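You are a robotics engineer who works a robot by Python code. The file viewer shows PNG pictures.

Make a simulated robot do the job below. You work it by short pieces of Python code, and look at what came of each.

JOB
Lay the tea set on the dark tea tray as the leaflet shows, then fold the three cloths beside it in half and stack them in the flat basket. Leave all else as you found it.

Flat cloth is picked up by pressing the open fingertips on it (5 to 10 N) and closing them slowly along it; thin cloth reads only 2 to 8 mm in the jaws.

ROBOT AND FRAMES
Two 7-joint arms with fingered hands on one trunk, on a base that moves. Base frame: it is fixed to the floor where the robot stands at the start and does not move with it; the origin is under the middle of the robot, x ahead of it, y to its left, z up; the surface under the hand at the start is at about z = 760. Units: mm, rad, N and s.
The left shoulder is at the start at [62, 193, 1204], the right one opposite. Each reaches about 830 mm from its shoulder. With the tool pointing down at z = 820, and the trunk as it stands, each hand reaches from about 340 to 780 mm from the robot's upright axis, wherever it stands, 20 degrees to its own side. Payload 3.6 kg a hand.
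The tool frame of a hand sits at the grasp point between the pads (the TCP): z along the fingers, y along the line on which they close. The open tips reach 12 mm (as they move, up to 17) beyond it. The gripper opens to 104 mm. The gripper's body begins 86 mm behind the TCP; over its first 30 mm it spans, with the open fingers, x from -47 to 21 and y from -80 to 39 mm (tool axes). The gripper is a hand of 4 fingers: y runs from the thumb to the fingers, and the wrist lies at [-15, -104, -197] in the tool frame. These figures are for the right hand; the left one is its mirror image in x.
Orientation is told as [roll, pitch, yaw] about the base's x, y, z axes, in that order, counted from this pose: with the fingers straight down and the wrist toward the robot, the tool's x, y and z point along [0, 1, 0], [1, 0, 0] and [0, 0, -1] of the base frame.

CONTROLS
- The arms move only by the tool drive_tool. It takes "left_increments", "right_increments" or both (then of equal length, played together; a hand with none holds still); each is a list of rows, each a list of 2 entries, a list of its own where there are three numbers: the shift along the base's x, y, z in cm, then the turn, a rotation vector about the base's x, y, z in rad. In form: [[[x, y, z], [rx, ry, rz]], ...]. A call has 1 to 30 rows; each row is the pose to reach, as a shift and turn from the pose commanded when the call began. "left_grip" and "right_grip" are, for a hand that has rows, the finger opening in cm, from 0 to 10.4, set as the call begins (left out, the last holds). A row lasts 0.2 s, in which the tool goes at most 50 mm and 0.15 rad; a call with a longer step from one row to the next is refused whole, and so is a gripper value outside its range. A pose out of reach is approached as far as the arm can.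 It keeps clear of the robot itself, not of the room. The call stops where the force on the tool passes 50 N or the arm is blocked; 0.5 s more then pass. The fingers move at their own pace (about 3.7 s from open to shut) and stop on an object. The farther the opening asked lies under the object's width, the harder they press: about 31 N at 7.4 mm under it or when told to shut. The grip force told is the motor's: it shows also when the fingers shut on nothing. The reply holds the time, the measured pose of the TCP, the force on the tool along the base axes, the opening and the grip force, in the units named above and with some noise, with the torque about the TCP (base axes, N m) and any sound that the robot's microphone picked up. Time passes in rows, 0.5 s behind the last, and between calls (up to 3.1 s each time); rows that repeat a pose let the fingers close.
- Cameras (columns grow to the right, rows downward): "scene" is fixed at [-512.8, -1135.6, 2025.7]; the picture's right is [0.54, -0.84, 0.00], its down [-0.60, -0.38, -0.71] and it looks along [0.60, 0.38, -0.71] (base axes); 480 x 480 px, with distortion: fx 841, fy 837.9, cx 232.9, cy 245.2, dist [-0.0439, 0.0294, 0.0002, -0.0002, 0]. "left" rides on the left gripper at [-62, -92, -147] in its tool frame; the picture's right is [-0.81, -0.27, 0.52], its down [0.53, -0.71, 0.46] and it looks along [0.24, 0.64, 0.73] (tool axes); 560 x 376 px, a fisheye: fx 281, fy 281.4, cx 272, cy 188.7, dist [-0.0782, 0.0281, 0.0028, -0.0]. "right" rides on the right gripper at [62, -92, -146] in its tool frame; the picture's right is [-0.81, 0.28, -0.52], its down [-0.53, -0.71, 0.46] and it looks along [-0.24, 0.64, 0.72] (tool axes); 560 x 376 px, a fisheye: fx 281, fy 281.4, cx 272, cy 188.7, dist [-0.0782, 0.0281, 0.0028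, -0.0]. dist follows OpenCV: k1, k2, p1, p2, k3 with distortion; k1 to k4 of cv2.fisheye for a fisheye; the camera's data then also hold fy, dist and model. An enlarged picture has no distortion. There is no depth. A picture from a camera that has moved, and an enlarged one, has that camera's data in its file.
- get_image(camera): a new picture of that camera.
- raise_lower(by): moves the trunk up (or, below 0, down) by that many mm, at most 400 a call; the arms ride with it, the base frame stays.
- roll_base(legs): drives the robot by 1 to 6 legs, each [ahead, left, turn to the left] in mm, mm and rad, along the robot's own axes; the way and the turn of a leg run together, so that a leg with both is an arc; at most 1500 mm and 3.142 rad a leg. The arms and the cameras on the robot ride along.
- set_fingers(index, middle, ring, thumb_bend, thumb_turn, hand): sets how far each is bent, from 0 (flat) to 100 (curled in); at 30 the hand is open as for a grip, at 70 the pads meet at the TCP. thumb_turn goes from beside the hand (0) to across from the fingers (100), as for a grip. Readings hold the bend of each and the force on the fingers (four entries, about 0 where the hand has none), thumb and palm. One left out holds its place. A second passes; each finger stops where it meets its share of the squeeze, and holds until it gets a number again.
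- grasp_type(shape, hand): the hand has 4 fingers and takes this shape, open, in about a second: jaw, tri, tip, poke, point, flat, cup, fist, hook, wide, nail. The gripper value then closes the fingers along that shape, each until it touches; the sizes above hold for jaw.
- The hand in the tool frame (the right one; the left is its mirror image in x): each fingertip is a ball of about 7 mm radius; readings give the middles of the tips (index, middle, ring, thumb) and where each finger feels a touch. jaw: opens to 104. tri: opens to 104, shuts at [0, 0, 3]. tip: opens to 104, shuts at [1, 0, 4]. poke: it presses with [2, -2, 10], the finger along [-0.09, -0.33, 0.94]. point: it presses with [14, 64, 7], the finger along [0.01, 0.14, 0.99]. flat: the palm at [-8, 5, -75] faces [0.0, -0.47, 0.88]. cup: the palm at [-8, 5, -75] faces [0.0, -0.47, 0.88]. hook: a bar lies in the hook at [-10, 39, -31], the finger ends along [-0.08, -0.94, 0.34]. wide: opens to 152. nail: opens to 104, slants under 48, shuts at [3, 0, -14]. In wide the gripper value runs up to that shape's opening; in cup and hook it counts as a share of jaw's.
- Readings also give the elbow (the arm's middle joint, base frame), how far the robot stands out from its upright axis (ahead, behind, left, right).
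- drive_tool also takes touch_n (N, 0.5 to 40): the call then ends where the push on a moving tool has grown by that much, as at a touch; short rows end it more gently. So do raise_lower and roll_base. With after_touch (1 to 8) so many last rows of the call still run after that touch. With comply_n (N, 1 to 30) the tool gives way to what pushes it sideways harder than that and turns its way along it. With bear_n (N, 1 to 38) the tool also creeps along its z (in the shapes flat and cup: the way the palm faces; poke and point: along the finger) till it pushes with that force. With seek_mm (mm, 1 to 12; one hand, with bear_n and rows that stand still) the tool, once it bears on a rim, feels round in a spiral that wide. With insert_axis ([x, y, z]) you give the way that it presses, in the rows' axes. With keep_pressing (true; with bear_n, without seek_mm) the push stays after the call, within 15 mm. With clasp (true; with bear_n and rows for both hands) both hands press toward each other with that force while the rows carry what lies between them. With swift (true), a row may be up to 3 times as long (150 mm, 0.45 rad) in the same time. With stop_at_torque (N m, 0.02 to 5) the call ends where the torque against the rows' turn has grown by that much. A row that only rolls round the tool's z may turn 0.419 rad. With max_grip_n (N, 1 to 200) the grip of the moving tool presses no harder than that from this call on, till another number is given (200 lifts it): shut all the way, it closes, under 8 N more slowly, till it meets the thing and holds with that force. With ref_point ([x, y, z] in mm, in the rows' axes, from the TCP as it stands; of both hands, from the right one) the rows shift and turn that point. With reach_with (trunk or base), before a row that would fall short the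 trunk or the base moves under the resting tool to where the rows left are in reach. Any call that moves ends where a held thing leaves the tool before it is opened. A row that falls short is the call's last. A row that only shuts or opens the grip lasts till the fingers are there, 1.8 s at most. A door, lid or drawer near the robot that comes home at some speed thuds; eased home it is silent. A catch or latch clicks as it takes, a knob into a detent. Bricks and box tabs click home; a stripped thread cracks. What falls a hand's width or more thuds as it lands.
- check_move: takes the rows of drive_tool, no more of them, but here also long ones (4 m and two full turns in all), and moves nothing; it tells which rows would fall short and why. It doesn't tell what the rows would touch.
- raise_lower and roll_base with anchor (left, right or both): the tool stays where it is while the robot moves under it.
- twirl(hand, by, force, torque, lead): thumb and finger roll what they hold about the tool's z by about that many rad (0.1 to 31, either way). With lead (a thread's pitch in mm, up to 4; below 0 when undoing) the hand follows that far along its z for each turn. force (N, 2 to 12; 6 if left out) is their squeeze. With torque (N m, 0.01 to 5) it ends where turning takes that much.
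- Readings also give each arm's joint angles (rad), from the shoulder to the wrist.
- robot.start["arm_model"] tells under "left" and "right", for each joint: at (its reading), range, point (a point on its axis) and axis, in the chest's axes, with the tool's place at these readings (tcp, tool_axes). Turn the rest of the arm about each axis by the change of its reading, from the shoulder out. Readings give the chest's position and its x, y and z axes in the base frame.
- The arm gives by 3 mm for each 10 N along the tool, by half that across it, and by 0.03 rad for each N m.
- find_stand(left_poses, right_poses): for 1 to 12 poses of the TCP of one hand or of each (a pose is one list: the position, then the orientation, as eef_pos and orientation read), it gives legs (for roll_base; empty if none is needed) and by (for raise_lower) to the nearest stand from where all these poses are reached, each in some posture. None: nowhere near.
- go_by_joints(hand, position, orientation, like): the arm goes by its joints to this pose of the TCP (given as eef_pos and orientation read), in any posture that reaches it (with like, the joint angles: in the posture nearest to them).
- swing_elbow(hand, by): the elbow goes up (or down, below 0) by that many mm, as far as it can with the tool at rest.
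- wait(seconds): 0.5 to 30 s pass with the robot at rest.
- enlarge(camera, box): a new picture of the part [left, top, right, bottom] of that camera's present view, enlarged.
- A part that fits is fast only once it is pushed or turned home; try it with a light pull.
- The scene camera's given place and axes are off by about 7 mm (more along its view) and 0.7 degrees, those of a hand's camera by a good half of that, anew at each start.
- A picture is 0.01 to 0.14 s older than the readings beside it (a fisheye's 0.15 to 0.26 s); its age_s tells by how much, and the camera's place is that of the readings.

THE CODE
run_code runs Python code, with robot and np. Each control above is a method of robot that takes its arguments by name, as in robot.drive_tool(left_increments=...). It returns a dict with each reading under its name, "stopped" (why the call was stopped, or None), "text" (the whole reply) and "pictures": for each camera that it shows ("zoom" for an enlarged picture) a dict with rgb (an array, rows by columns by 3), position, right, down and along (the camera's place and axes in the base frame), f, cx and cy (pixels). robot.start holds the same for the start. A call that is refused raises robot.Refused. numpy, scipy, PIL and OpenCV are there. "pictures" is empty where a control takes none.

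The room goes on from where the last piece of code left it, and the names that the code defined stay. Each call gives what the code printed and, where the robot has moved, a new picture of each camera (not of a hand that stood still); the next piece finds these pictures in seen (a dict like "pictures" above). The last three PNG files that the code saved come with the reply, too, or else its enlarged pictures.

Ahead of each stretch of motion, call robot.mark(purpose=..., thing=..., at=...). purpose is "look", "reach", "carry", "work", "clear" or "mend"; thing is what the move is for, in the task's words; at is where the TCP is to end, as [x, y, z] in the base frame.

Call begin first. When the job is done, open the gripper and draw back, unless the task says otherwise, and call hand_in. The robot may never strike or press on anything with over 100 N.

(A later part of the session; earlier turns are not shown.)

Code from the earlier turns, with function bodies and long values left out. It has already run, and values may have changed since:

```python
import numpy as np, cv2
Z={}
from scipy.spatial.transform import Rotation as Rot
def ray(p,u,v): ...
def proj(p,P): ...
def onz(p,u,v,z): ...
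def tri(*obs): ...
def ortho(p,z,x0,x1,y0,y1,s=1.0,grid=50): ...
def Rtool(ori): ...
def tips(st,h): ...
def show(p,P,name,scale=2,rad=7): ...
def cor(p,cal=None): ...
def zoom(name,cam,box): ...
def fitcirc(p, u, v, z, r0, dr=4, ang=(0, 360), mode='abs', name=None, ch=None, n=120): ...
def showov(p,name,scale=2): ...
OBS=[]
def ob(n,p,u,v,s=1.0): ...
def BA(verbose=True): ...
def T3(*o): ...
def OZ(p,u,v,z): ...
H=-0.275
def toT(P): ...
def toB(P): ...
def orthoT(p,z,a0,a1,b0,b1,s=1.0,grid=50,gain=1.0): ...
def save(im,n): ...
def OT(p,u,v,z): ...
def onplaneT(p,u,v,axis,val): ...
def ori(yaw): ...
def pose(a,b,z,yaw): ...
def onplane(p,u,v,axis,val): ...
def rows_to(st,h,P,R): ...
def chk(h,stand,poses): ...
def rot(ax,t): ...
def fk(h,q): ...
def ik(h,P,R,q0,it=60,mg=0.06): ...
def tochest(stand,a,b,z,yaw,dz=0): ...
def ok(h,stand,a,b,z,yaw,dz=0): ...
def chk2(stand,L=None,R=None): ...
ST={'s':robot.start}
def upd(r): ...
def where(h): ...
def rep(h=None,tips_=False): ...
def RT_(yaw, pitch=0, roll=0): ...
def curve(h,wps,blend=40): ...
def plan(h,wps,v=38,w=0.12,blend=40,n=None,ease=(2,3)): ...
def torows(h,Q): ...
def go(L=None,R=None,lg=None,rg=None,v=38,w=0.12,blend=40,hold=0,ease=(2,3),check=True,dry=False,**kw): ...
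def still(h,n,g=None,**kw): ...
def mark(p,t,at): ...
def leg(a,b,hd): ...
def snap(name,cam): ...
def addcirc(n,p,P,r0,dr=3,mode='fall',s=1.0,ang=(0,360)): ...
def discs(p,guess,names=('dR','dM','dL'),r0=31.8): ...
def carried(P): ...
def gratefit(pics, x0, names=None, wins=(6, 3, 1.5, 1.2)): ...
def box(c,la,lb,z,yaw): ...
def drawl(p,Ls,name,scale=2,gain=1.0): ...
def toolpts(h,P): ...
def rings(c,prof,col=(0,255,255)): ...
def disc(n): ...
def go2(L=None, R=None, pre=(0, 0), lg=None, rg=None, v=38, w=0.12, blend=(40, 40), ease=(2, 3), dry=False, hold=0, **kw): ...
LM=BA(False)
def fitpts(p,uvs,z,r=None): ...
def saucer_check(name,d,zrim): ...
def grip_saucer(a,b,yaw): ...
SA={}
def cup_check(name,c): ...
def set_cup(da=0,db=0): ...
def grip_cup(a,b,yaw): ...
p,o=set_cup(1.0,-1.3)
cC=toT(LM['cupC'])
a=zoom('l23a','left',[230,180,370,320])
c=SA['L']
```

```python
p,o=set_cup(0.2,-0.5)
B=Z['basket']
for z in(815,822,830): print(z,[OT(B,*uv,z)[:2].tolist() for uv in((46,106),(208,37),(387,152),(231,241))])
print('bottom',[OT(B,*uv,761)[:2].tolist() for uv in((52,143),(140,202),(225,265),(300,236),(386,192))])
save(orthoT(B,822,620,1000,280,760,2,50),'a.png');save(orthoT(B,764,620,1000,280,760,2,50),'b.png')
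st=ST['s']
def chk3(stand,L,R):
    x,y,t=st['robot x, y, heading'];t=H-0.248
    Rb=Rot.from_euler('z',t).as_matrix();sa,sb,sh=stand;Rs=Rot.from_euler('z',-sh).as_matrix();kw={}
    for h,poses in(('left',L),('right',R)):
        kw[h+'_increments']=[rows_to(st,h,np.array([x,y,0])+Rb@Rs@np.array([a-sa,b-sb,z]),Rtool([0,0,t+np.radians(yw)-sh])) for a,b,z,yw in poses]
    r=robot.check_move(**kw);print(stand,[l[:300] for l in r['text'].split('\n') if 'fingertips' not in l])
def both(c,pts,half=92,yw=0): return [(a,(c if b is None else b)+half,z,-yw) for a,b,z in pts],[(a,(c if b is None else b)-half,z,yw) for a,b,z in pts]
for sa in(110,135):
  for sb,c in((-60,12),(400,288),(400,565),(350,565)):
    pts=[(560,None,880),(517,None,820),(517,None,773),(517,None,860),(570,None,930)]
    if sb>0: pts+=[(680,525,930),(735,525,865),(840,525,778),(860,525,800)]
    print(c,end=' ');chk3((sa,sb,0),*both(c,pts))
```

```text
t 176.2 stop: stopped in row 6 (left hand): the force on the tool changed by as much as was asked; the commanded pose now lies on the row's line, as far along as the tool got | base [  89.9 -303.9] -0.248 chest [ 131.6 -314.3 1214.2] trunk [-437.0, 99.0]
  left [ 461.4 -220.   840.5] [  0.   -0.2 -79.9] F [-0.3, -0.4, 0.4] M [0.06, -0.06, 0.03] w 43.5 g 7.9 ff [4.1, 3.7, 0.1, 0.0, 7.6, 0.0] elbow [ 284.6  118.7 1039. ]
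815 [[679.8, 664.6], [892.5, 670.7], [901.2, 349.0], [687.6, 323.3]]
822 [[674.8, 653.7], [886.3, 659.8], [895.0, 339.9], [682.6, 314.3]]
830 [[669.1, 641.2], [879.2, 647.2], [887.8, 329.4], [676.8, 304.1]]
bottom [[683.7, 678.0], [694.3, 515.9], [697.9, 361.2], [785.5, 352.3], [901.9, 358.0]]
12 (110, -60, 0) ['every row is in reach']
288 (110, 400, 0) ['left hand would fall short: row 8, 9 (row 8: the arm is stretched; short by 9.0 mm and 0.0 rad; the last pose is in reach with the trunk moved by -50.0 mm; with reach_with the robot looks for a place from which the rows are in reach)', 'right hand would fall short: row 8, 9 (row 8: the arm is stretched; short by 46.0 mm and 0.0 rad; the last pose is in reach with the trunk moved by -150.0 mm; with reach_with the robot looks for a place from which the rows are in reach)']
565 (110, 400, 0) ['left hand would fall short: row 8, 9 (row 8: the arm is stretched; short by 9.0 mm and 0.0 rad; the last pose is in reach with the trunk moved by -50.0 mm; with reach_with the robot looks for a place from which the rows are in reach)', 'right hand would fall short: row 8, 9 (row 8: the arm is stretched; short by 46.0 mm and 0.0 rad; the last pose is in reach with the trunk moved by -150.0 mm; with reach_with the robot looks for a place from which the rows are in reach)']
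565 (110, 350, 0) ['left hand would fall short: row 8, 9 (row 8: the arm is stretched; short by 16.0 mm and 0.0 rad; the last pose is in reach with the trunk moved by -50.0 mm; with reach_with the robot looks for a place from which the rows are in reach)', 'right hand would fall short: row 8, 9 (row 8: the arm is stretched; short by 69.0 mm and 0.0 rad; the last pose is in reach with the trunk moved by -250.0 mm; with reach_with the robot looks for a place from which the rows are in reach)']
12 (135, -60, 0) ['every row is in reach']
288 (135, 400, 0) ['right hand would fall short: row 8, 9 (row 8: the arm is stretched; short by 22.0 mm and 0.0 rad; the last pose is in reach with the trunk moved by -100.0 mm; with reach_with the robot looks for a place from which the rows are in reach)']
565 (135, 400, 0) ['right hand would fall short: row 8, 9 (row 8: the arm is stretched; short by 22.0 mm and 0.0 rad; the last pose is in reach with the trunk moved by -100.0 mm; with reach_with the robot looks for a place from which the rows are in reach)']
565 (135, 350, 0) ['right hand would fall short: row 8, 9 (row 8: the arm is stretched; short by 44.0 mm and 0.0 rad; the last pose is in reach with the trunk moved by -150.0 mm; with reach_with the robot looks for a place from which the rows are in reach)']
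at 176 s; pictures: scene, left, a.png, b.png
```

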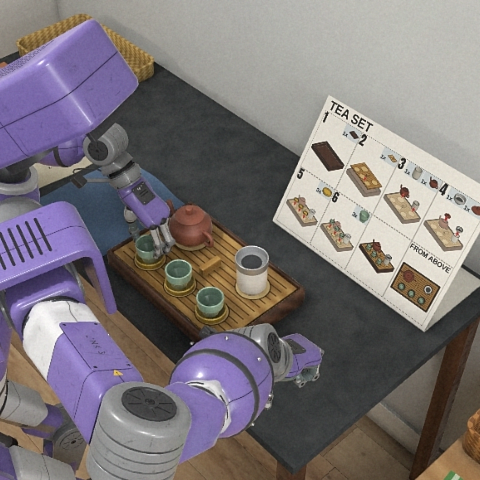

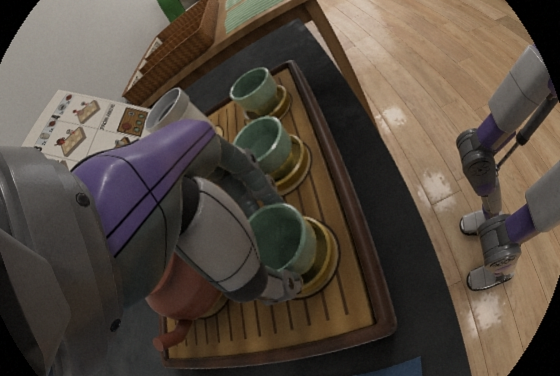

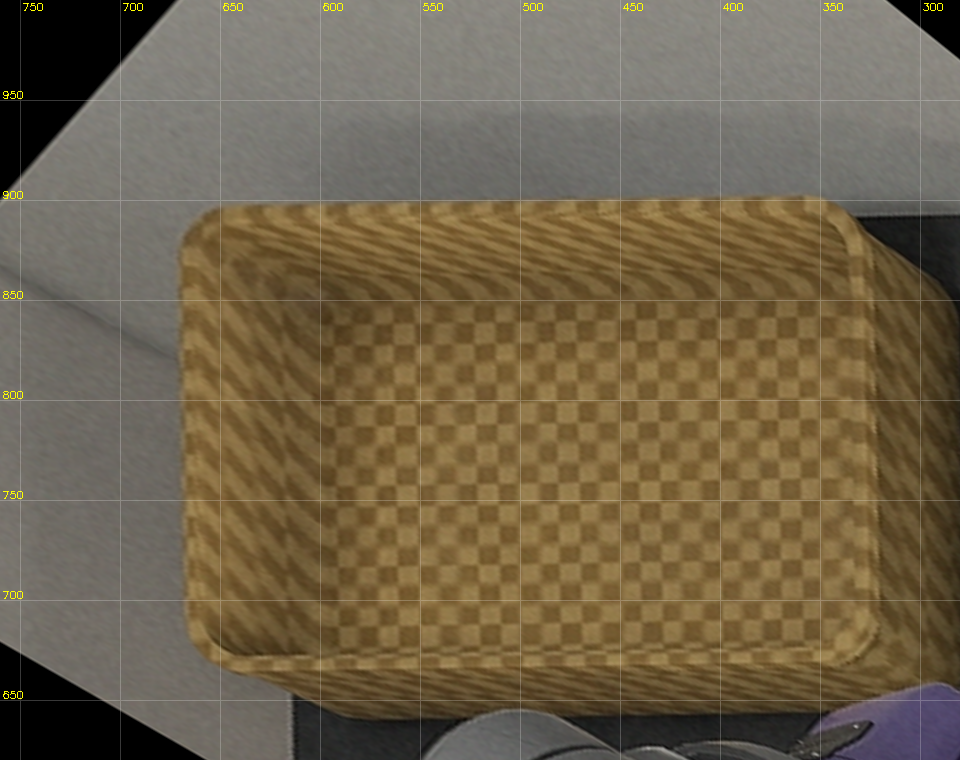

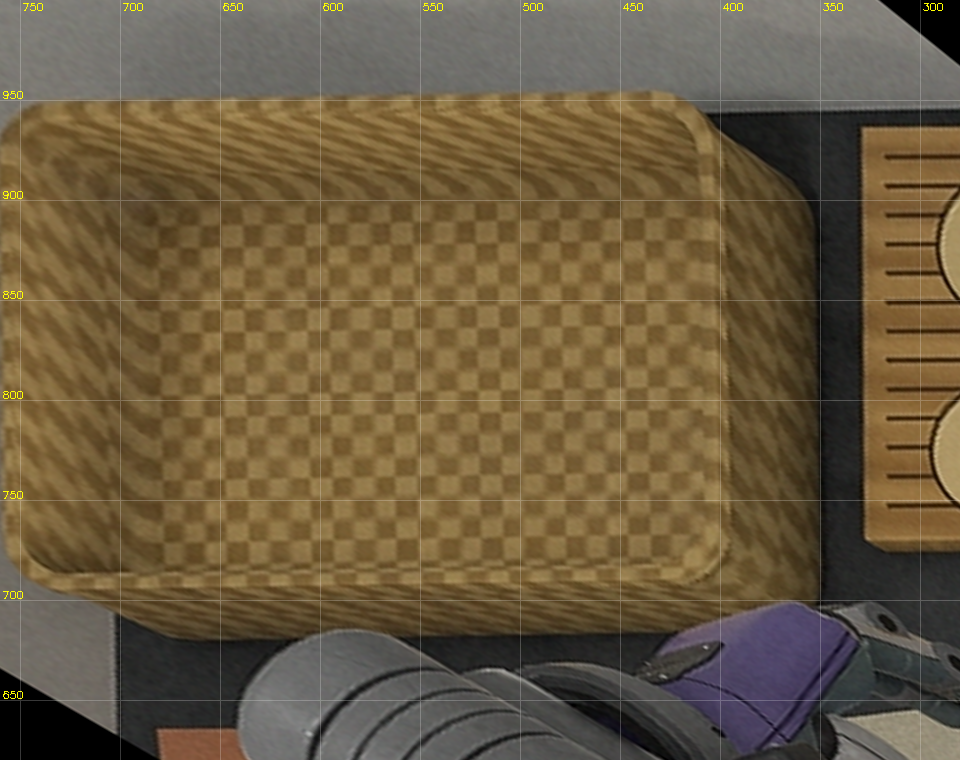

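```python
p,o=where('left')
mark('clear','third cup',(505,-150,915))
go2(L=[(p[0],p[1],890,o[2]),(505,-140,915,-40)],pre=(3,0),blend=([22],40),lg=68,v=34);rep('left')
mark('reach','blue cloth',(517,104,773))
r=upd(robot.roll_base(legs=[leg(130,-50,0)]));rep(None,True)
```

```text
t 180.3 stop: None | base [  89.9 -303.9] -0.248 chest [ 131.8 -314.2 1213.8] trunk [-437.0, 99.0]
  left [ 505.2 -140.2  915. ] [  0.    0.  -39.8] F [-0.3, 0.3, 0.5] M [-0.02, -0.04, 0.02] w 67.6 g 0.0 ff [0.0, 0.1, 0.0, 0.0, 0.0, 0.0] elbow [ 245.7  156.6 1093. ]
t 183.0 stop: None | base [129.8 -46.8] 0.003 chest [ 171.9  -46.8 1213.8] trunk [-436.0, 100.0]
  left [490.8 213.9 915. ] [ -0.1   0.  -25.4] F [-0.3, 0.0, 0.4] M [0.04, -0.03, 0.03] w 67.6 g 0.1 ff [0.0, 0.0, 0.0, 0.1, 0.0, 0.0] elbow [ 166.7  436.7 1093. ]
   tips [[-9.4, 41.9, 4.3], [9.0, 40.7, 3.3], [24.2, -6.6, -55.8], [0.0, -42.0, 3.0]] q [-0.017, 1.187, 0.236, 2.428, 0.988, -1.052, 0.293]
  right [ 510.3 -349.5  935.8] [ 0.3  0.3 19.3] F [0.1, 0.4, 0.6] M [-0.07, 0.04, -0.03] w 76.0 g 0.0 ff [0.0, 0.0, 0.0, 0.1, 0.0, 0.0] elbow [ 212.2 -545.9 1274. ]
   tips [[8.1, 45.0, 4.1], [-9.3, 43.4, 4.1], [-24.6, -7.1, -56.2], [0.3, -45.7, 2.9]] q [0.513, 1.834, -0.531, 2.347, 0.972, -0.515, 0.747]
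at 183 s; pictures: scene, right, left
```

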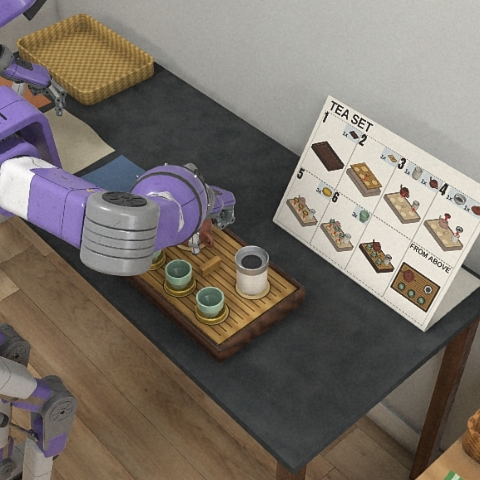

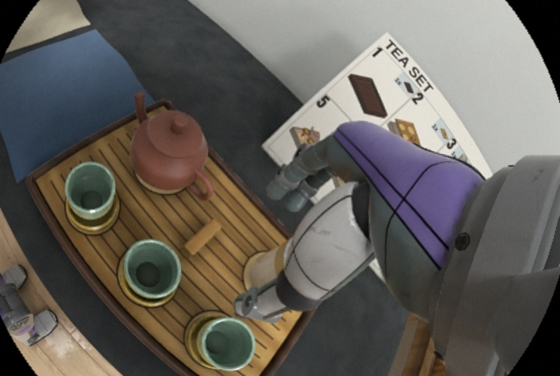

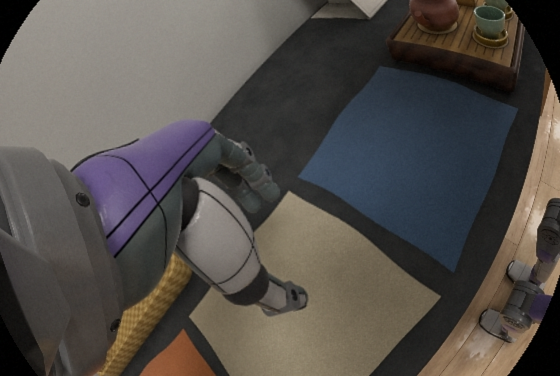

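```python
p=snap('l25full','left');q=zoom('l25a','left',[290,50,530,290])
save(orthoT(p,763,340,700,-160,460,2,25,1.5),'a.png');save(orthoT(q,763,370,670,-140,160,3,25,1.6),'b.png')
t=zoom('tea_r','right',[20,70,300,376]);save(t['rgb'],'c.png')
```

```text
at 183 s; pictures: a.png, b.png, c.png
```

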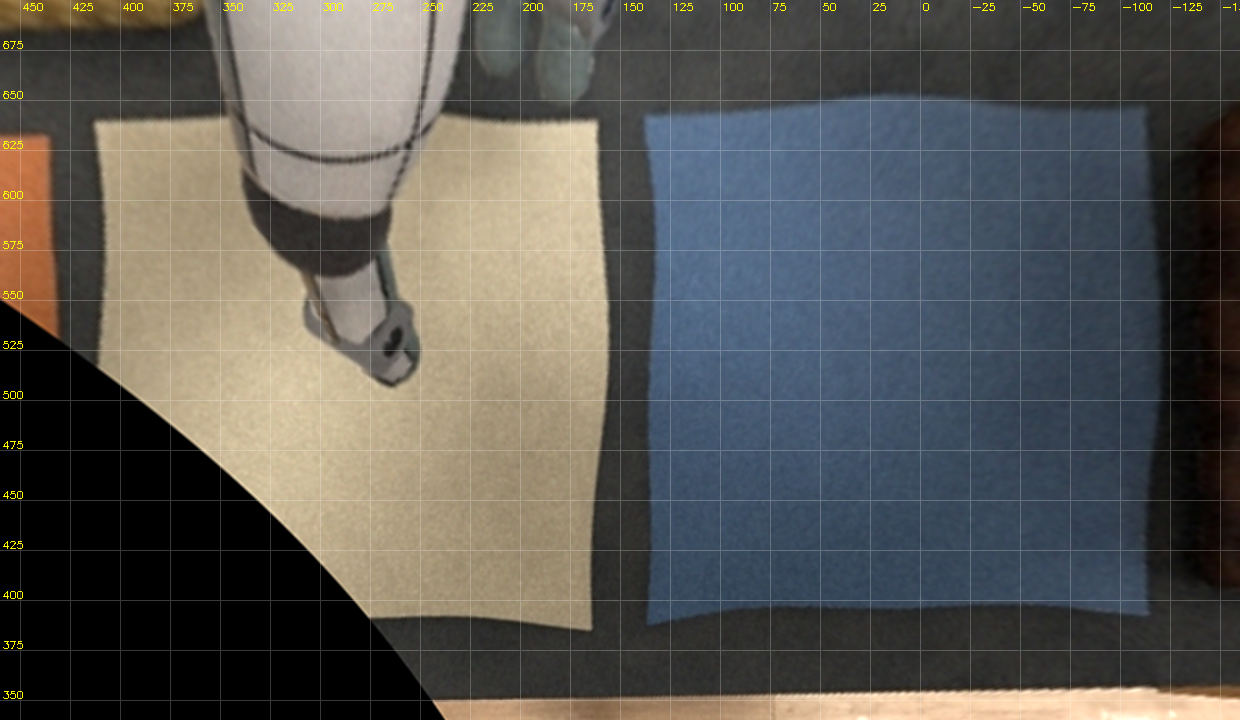

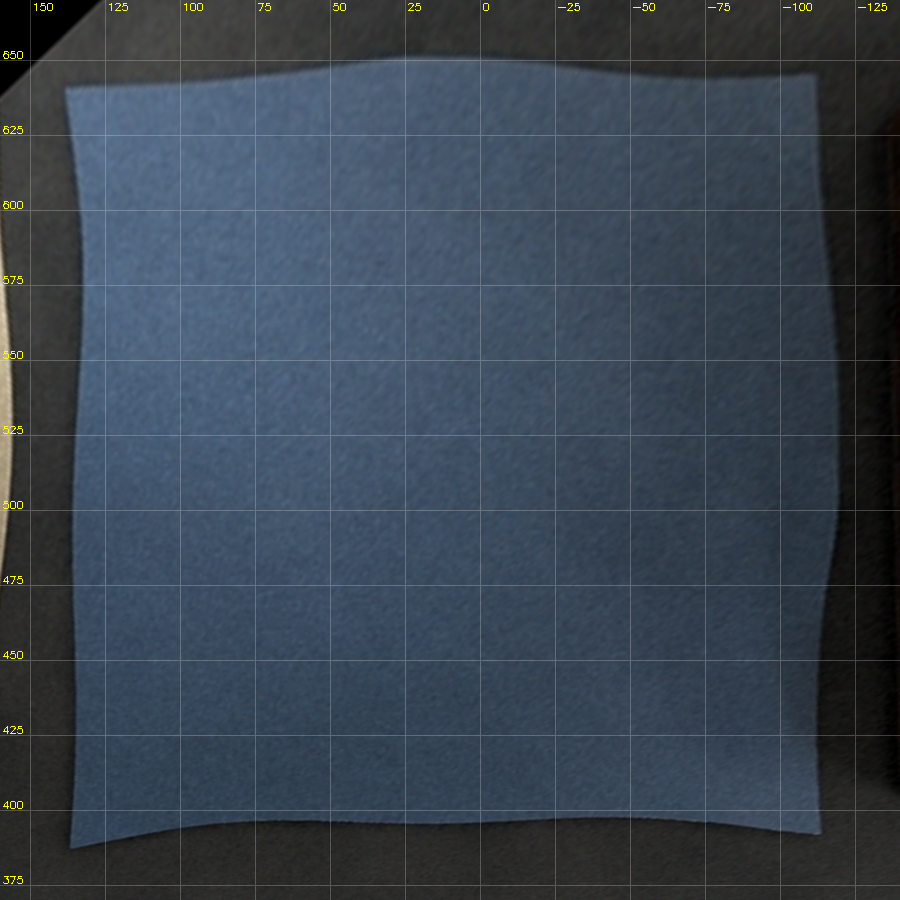

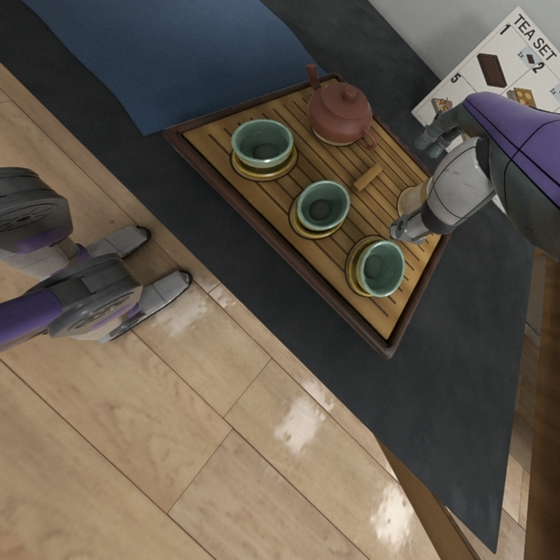

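```python
mark('reach','blue cloth',(519,-81,773))
upd(robot.grasp_type(shape='jaw',hand='left'));upd(robot.grasp_type(shape='jaw',hand='right'))
go2(L=[(516.5,103,880,1),(516.5,103,786,1)],R=[(512,-81,928,1),(519,-81,786,1)],blend=(50,45),lg=48,rg=48,v=36);rep(None,True)
```

```text
Traceback (most recent call last):
  File "code68", line 4, in <module>
    go2(L=[(516.5,103,880,1),(516.5,103,786,1)],R=[(512,-81,928,1),(519,-81,786,1)],blend=(50,45),lg=48,rg=48,v=36);rep(None,True)
    ~~~^^^^^^^^^^^^^^^^^^^^^^^^^^^^^^^^^^^^^^^^^^^^^^^^^^^^^^^^^^^^^^^^^^^^^^^^^^^^^^^^^^^^^^^^^^^^^^^^^^^^^^^^^^^^
  File "code36", line 15, in go2
    if 'every row is in reach' not in t[0]: raise Exception(str(t))
                                            ^^^^^^^^^^^^^^^^^^^^^^^
Exception: ['right hand would fall short: row 4, 5, 6, 7, 8 (row 4: joint 4 at its end (1 is at the shoulder); short by 12.0 mm and 0.017 rad; another posture of the arm reaches the last pose; with reach_with the robot looks for a place from which the rows are in reach)', 'left fingertips at the last pose, as now bent (base frame): [[580.0, -61.0, 783.0], [585.0, -45.0, 782.0], [589.0, -30.0, 785.0], [467.0, -25.0, 784.0]]', 'right fingertips at the last pose, as now bent (base frame): [[534.0, -227.0, 783.0], [532.0, -244.0, 782.0], [525.0, -259.0, 785.0], [420.0, -203.0, 785.0]]']
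at 185 s; pictures: scene, right, left
```

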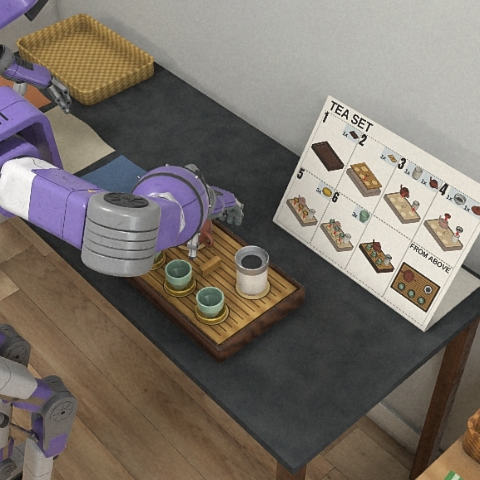

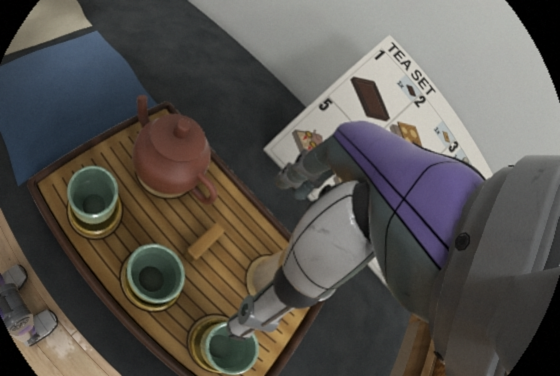

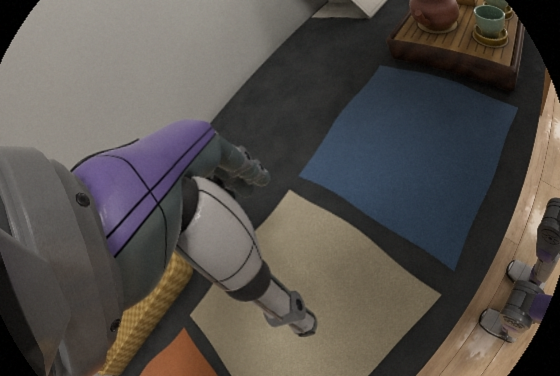

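```python
Lw=[(535,112,890,-5),(516.5,103,830,1),(516.5,103,786,1)];Rw=[(585,-240,932,10),(556,-78,928,1),(519,-81,835,1),(519,-81,786,1)]
go2(L=Lw,R=Rw,blend=([50,25],[80,45,25]),lg=48,rg=48,v=36);rep(None,True)
a=snap('l26full','left');b=snap('r26full','right')
```

```text
t 190.4 stop: None | base [129.8 -47.3] 0.003 chest [ 172.7  -48.5 1214. ] trunk [-436.0, 100.0]
  left [516.4 102.7 785.7] [0.  0.3 0.7] F [-0.3, 0.2, 0.2] M [-0.02, -0.03, 0.01] w 48.1 g 0.1 ff [0.0, 0.0, 0.0, 0.1, 0.1, 0.1] elbow [210.9 320.3 947. ]
   tips [[-5.8, 31.4, 4.0], [11.2, 31.2, 3.9], [26.9, 31.0, 0.9], [0.1, -31.9, 3.3]] q [0.421, 0.653, -0.606, 2.236, 0.049, -1.354, 0.853]
  right [519.2 -80.7 785.7] [-0.2  0.   1. ] F [0.2, 0.1, 0.5] M [-0.02, 0.06, -0.02] w 48.1 g 0.1 ff [0.0, 0.0, 0.0, 0.1, 0.0, 0.0] elbow [ 308.1 -363.   942. ]
   tips [[5.9, 30.3, 4.2], [-11.3, 31.2, 3.9], [-28.6, 31.9, 0.1], [0.7, -31.6, 3.4]] q [0.805, 0.485, -1.115, 2.112, -0.042, -1.555, 1.157]
at 190 s; pictures: scene, right, left
```

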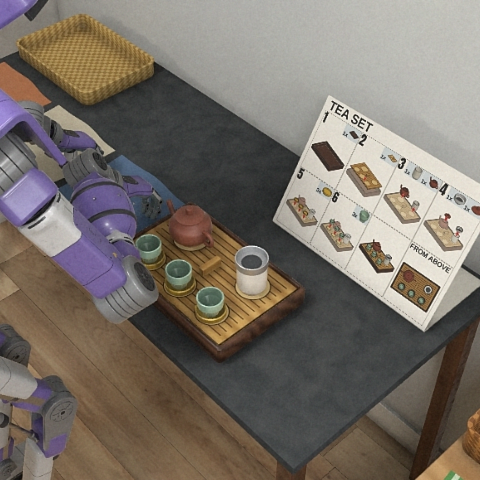

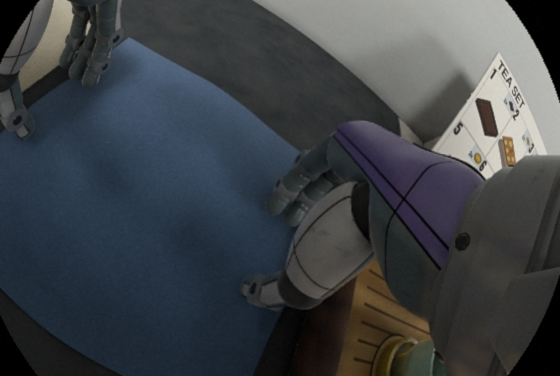

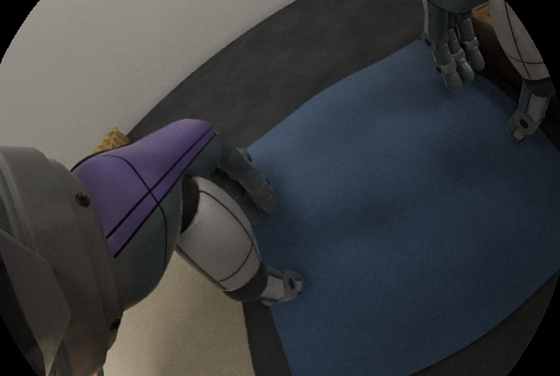

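```python
ZR=[[0,0,0],[0,0,0]]
def both_still(n,g=None,**kw):
    a=dict(left_increments=[ZR]*n,right_increments=[ZR]*n)
    if g is not None: a.update(left_grip=g/10,right_grip=g/10)
    return upd(robot.drive_tool(**a,**kw))
mark('work','blue cloth',(519,-81,773))
r=both_still(8,bear_n=7);rep(None,True);print(r['text'].split('\n')[-3:],r.get('left_touch'),r.get('right_touch'))
```

```text
t 192.5 stop: None | base [129.9 -47.3] 0.003 chest [ 171.9  -48.7 1214.1] trunk [-436.0, 100.0]
  left [516.8 102.5 772.7] [-0.1 -0.2  0.7] F [-0.2, 1.0, 7.9] M [-0.02, -0.19, 0.02] w 47.8 g 0.1 ff [0.0, 0.0, 0.0, 0.0, 0.0, 0.0] elbow [205.4 317.7 945. ]
   tips [[-5.8, 31.4, 4.0], [10.6, 30.3, 4.4], [26.9, 31.0, 0.9], [0.1, -31.9, 3.3]] q [0.403, 0.644, -0.613, 2.197, 0.019, -1.302, 0.86]
  right [519.6 -81.4 772.7] [-0.1 -0.3  1. ] F [0.0, -0.7, 7.7] M [-0.1, -0.01, -0.04] w 48.4 g 0.0 ff [0.0, 0.1, 0.0, 0.0, 0.0, 0.1] elbow [ 303.1 -363.4  940. ]
   tips [[5.9, 30.3, 4.2], [-11.3, 31.2, 3.9], [-28.6, 31.9, 0.1], [0.1, -32.3, 3.1]] q [0.785, 0.485, -1.121, 2.077, -0.068, -1.511, 1.168]
['stands out: [460.0, 260.0, 440.0, 380.0]', 'chest position: [152.2, -93.5, 1214.1]', 'chest axes: [[0.8748, -0.2437, -0.4188], [0.2684, 0.9633, 0.0001], [0.4034, -0.1125, 0.9081]]'] None None
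at 192 s; pictures: scene, right, left
```

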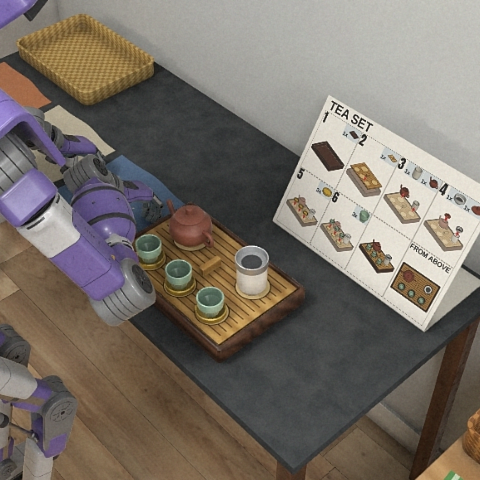

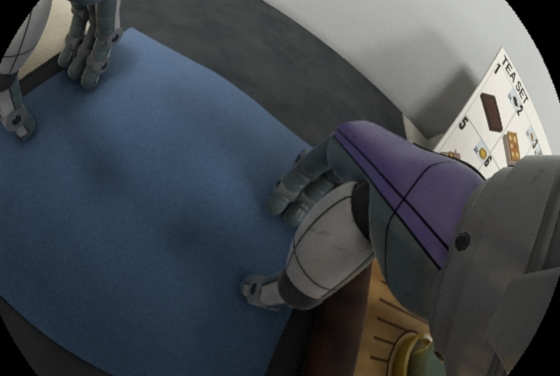

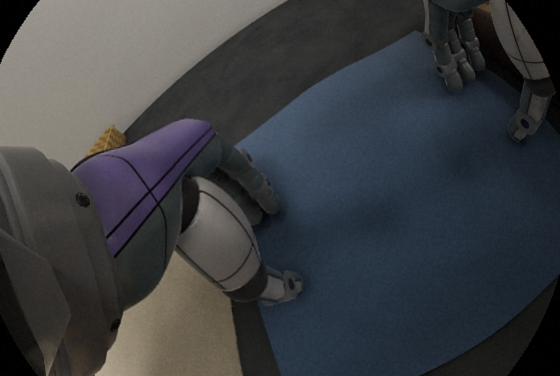

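```python
def pinch(pl=-0.008,pr=-0.004,n=11,f=7,mg=20):
    ax=toB([0,1,0])
    return upd(robot.drive_tool(left_increments=[[[0,0,0],[float(x) for x in ax*pl]]]*n,right_increments=[[[0,0,0],[float(x) for x in ax*pr]]]*n,left_grip=0,right_grip=0,bear_n=f,max_grip_n=mg))
r=pinch();rep(None,True);print(r.get('left_touch'),r.get('right_touch'))
a=zoom('t1','left',[220,0,560,340]);b=zoom('t2','right',[0,0,340,340])
```

```text
t 194.6 stop: stopped in row 9 (left hand): the held thing left the tool; the commanded pose is now the measured one | base [129.7 -47.3] 0.003 chest [ 172.3  -48.6 1213.9] trunk [-436.0, 100.0]
  left [517.2 102.8 772.7] [ 0.  -0.4  0.6] F [0.7, 0.4, 4.0] M [-0.02, -0.11, 0.01] w 11.6 g 0.1 ff [0.1, 0.0, 0.0, 0.0, 0.1, 0.0] elbow [205.2 318.7 945. ]
   tips [[-6.0, 9.1, 3.4], [11.3, 18.4, 4.5], [27.9, 10.2, 0.4], [-1.0, -11.1, 2.9]] q [0.4, 0.644, -0.611, 2.199, 0.016, -1.3, 0.86]
  right [520.8 -80.8 773.7] [-0.1 -0.8  1. ] F [-0.7, 0.4, 1.1] M [-0.04, 0.02, -0.03] w 20.3 g 0.1 ff [0.0, 0.0, 0.1, 0.1, 0.0, 0.0] elbow [ 303.1 -363.4  939. ]
   tips [[5.9, 15.8, 4.8], [-10.6, 14.8, 4.0], [-28.7, 1.6, -0.1], [-0.3, -22.5, 3.2]] q [0.785, 0.485, -1.122, 2.079, -0.077, -1.51, 1.168]
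None None
at 195 s; pictures: scene, right, left, 327_zoom.png, 328_zoom.png
```

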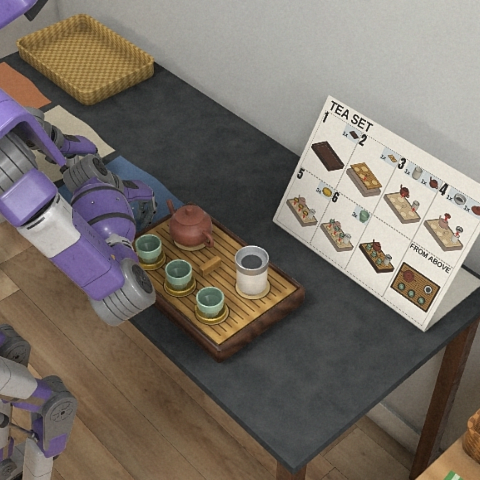

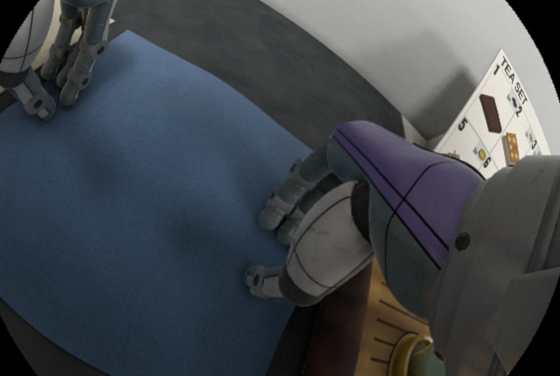

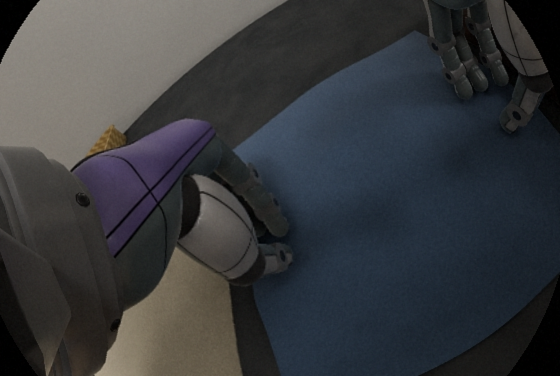

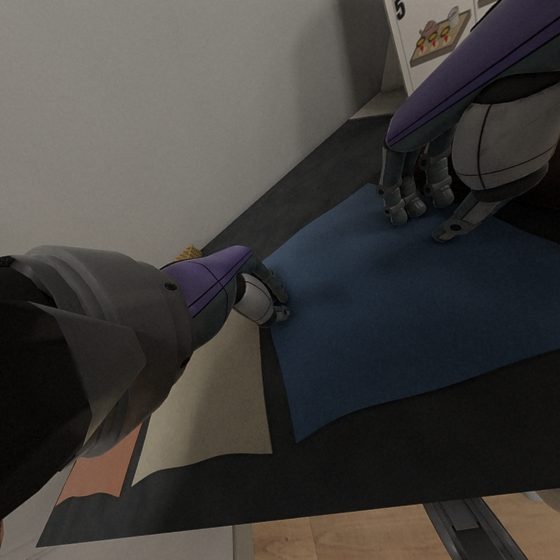

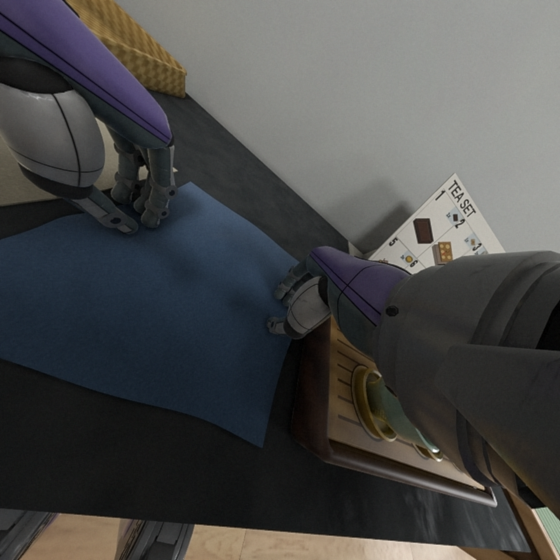

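```python
print(ST['s']['text'])
a=zoom('t1','left',[230,170,350,310]);b=zoom('t2','right',[0,30,130,150]);
p=snap('l27full','left');q=snap('r27full','right')
save(np.hstack([orthoT(p,763,370,670,-140,160,2,25,1.6),orthoT(q,763,370,670,-140,160,2,25,1.6)]),'a.png')
save(np.clip(a['rgb']*1.8,0,255).astype(np.uint8),'b.png');save(np.clip(b['rgb']*1.8,0,255).astype(np.uint8),'c.png')
```

```text
time_s: 194.6
left_eef_pos: [525.7, -41.5, 772.7]
left_orientation: [0.0, -0.007, -0.264]
left_wrist_force: [0.7, 0.4, 4.0]
left_mean force: [0.86, -0.44, 6.0]
left_torque: [-0.02, -0.11, 0.01]
left_gripper_width: 11.6
left_gripper_force: 0.1
left_shape: jaw
left_bend: [69.0, 62.0, 68.0, 66.0, 100.0]
left_finger forces: [0.1, 0.0, 0.0, 0.0, 0.1, 0.0]
left_fingertips: [[-6.0, 9.1, 3.4], [11.3, 18.4, 4.5], [27.9, 10.2, 0.4], [-1.0, -11.1, 2.9]]
left_joint angles: [0.4, 0.644, -0.611, 2.199, 0.016, -1.3, 0.86]
left_elbow: [284.0, 251.0, 945.0]
right_eef_pos: [479.3, -219.2, 773.7]
right_orientation: [-0.002, -0.014, -0.258]
right_wrist_force: [-0.7, 0.4, 1.1]
right_mean force: [1.61, -0.25, 6.53]
right_torque: [-0.04, 0.02, -0.03]
right_gripper_width: 20.3
right_gripper_force: 0.1
right_shape: jaw
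right_bend: [64.0, 64.0, 71.0, 59.0, 100.0]
right_finger forces: [0.0, 0.0, 0.1, 0.1, 0.0, 0.0]
right_fingertips: [[5.9, 15.8, 4.8], [-10.6, 14.8, 4.0], [-28.7, 1.6, -0.1], [-0.3, -22.5, 3.2]]
right_joint angles: [0.785, 0.485, -1.122, 2.079, -0.077, -1.51, 1.168]
right_elbow: [193.0, -432.0, 939.0]
left joints allow a turn about the tool's z of: [4.363, -1.222]
right joints allow a turn about the tool's z of: [1.222, -4.538]
trunk travel left (down, up): [-436.0, 100.0]
robot x, y, heading: [112.0, -80.7, -0.272]
stands out: [450.0, 260.0, 440.0, 380.0]
chest position: [152.6, -93.6, 1213.9]
chest axes: [[0.8745, -0.2437, -0.4193], [0.2685, 0.9633, 0.0], [0.4039, -0.1126, 0.9078]]
stopped in row 9 (left hand): the held thing left the tool; the commanded pose is now the measured one
at 195 s; pictures: a.png, b.png, c.png
```

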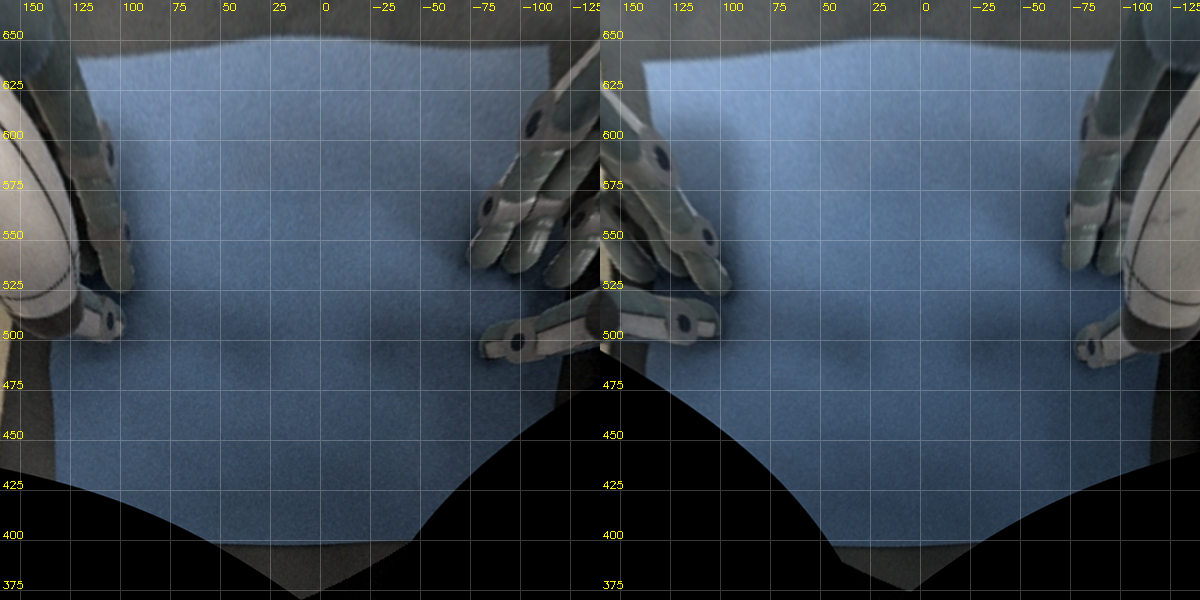

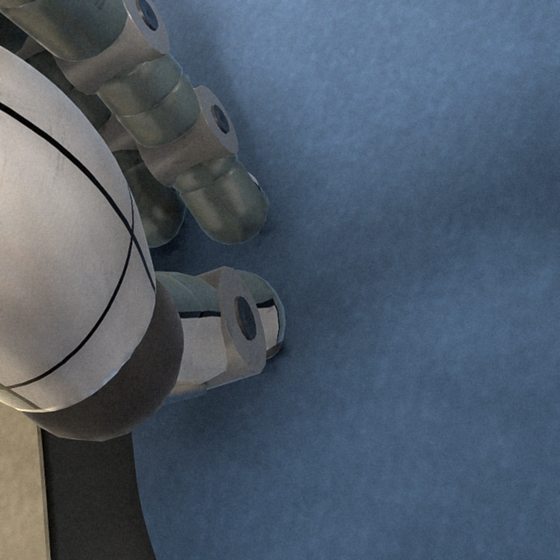

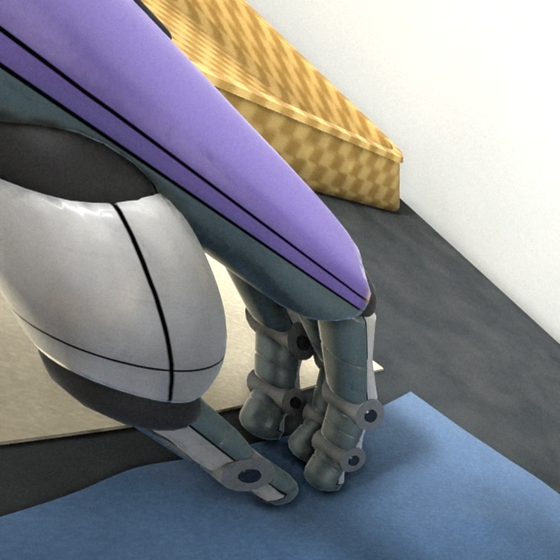

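```python
r=pinch(0,0,n=8,f=7,mg=200);rep(None,True);print(r.get('left_touch'),r.get('right_touch'),r.get('left_mean force'),r.get('right_mean force'))
def look_pinch():
    a=zoom('t1','left',[230,170,350,310]);b=zoom('t2','right',[0,30,130,150]);c=zoom('t3','left',[420,20,560,150])
    p=snap('lfull','left');q=snap('rfull','right')
    save(np.hstack([np.clip(x['rgb']*1.7,0,255).astype(np.uint8) for x in(a,b,c)]),'b.png');return p,q
p,q=look_pinch()
save(np.hstack([orthoT(p,763,370,670,-140,160,2,25,1.6),orthoT(q,763,370,670,-140,160,2,25,1.6)]),'a.png')
```

```text
t 196.7 stop: None | base [129.9 -47.3] 0.003 chest [ 171.9  -48.7 1214.1] trunk [-436.0, 100.0]
  left [516.7 102.6 770.6] [ 0.1 -0.5  0.7] F [-0.5, 0.6, 6.5] M [0.04, -0.13, 0.01] w 0.0 g 30.9 ff [0.0, 0.0, 0.0, 0.0, 0.0, 0.1] elbow [204.5 317.5 945. ]
   tips [[-5.6, -3.9, 2.5], [10.6, 11.2, 1.2], [27.4, 1.2, -0.1], [4.2, 6.4, 0.1]] q [0.396, 0.642, -0.613, 2.194, 0.007, -1.293, 0.862]
  right [523.1 -80.2 772.4] [-0.1 -1.2  1. ] F [1.5, 0.0, 11.0] M [-0.18, 0.02, -0.01] w 0.0 g 0.0 ff [0.0, 0.0, 0.0, 0.0, 0.1, 0.1] elbow [ 302.8 -362.4  939. ]
   tips [[7.2, -0.2, 3.0], [-10.8, 8.2, 4.3], [-27.3, -0.2, -0.5], [-4.2, 0.3, 2.8]] q [0.784, 0.482, -1.122, 2.068, -0.086, -1.497, 1.169]
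None None [0.15, 0.12, 5.84] [-0.85, 0.36, 5.64]
at 197 s; pictures: scene, right, left, b.png, a.png
```

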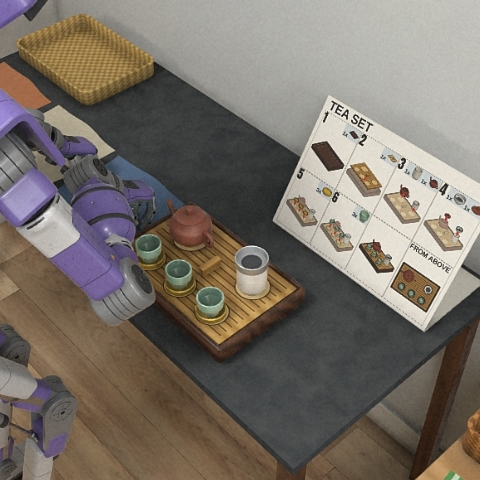

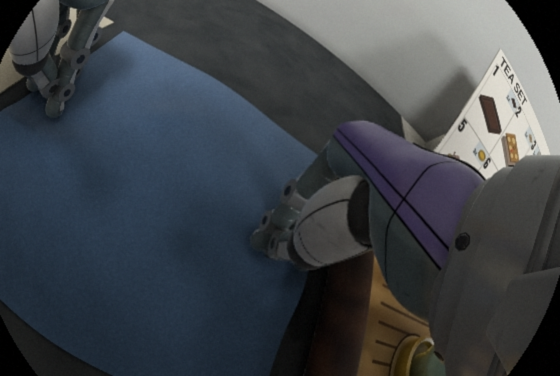

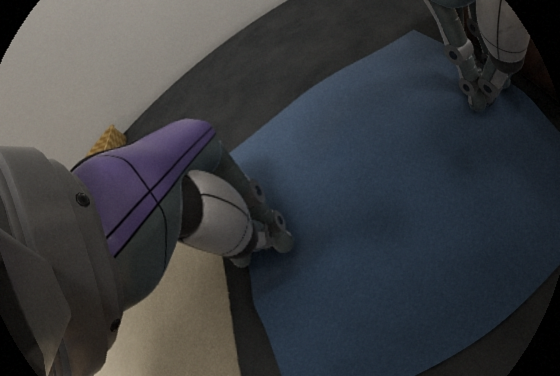

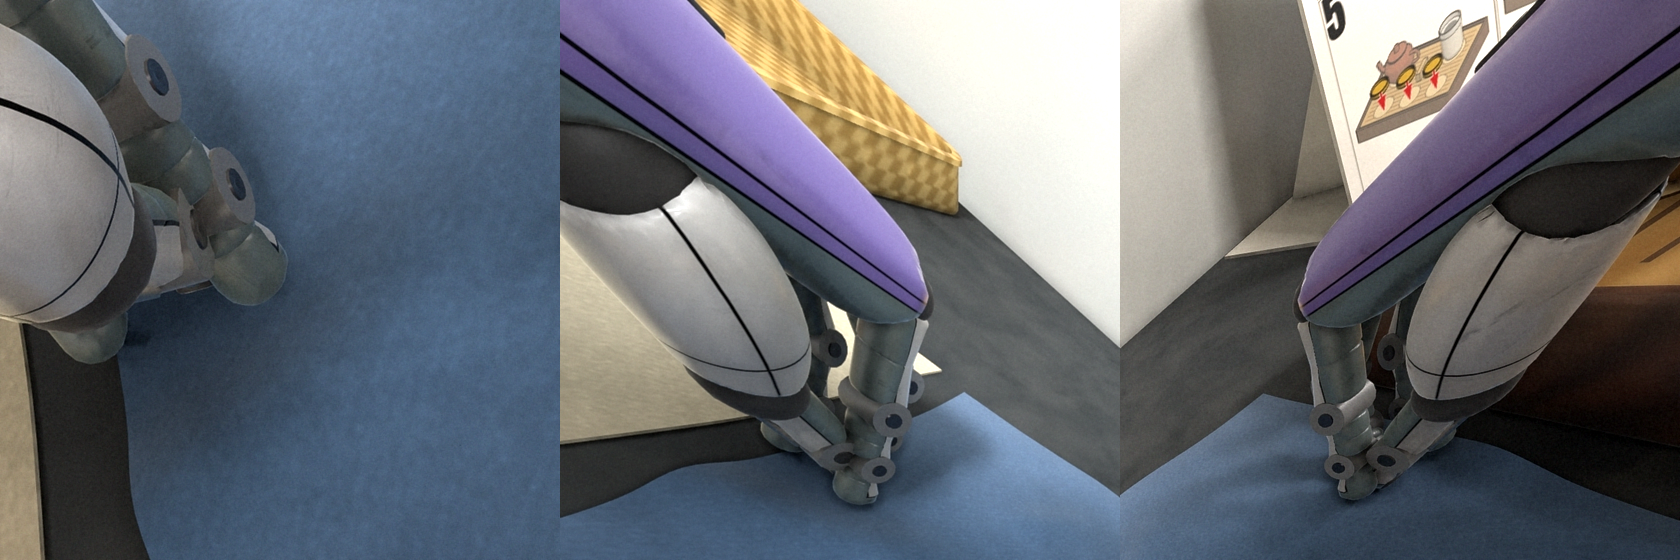

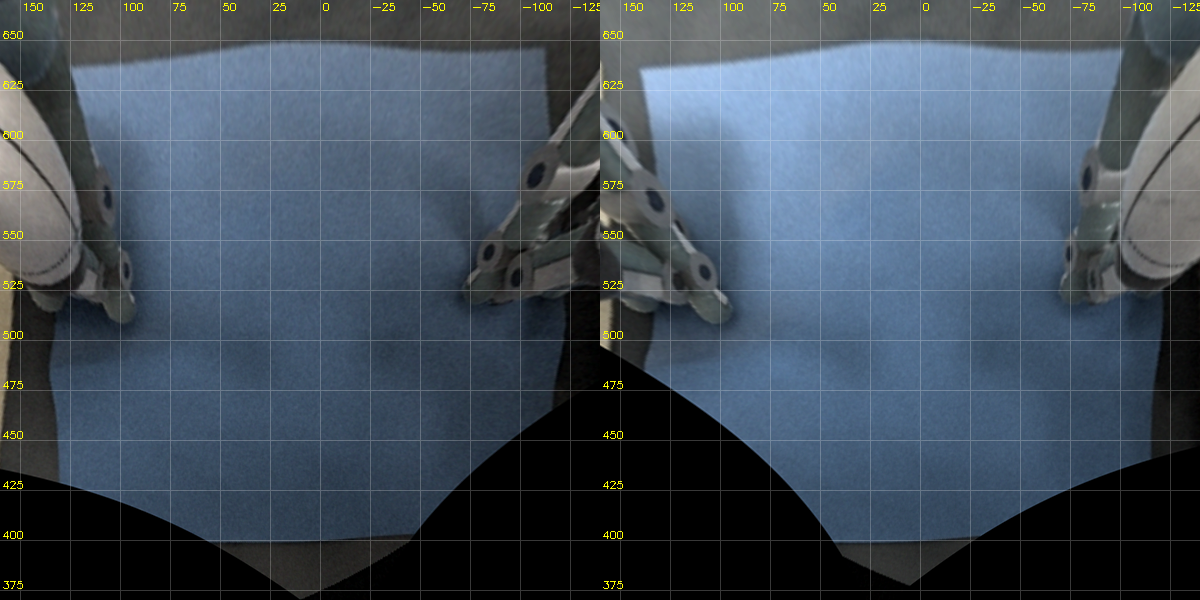

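```python
mark('work','blue cloth',(519,-81,805))
go2(L=[(517,102.6,803,0.7)],R=[(521,-80.5,803,1)],v=8,ease=(2,1));rep(None,True)
p,q=look_pinch()
```

```text
t 198.4 stop: None | base [129.9 -47.3] 0.003 chest [ 172.7  -48.6 1214. ] trunk [-436.0, 100.0]
  left [517.1 103.  800.8] [ 0.  -0.3  0.6] F [-0.3, 0.3, -0.1] M [-0.05, -0.06, -0.01] w 0.0 g 3.0 ff [0.0, 0.0, 0.0, 0.0, 0.0, 0.1] elbow [211.9 320.6 948. ]
   tips [[-8.0, -1.3, 1.5], [11.6, 14.5, 4.8], [27.2, 3.6, 0.6], [2.0, 5.0, 1.1]] q [0.426, 0.653, -0.585, 2.278, 0.061, -1.393, 0.841]
  right [519.3 -80.4 798.1] [0.4 0.4 1.1] F [-0.1, 0.2, 0.1] M [-0.04, -0.01, -0.02] w 0.0 g 3.3 ff [0.0, 0.0, 0.0, 0.0, 0.1, 0.0] elbow [ 308.8 -361.7  941. ]
   tips [[6.8, -1.2, 0.7], [-12.1, 9.0, 5.8], [-26.8, 3.5, -0.4], [-3.5, 3.7, 0.8]] q [0.803, 0.48, -1.084, 2.143, -0.021, -1.587, 1.134]
at 199 s; pictures: scene, right, left, b.png
```

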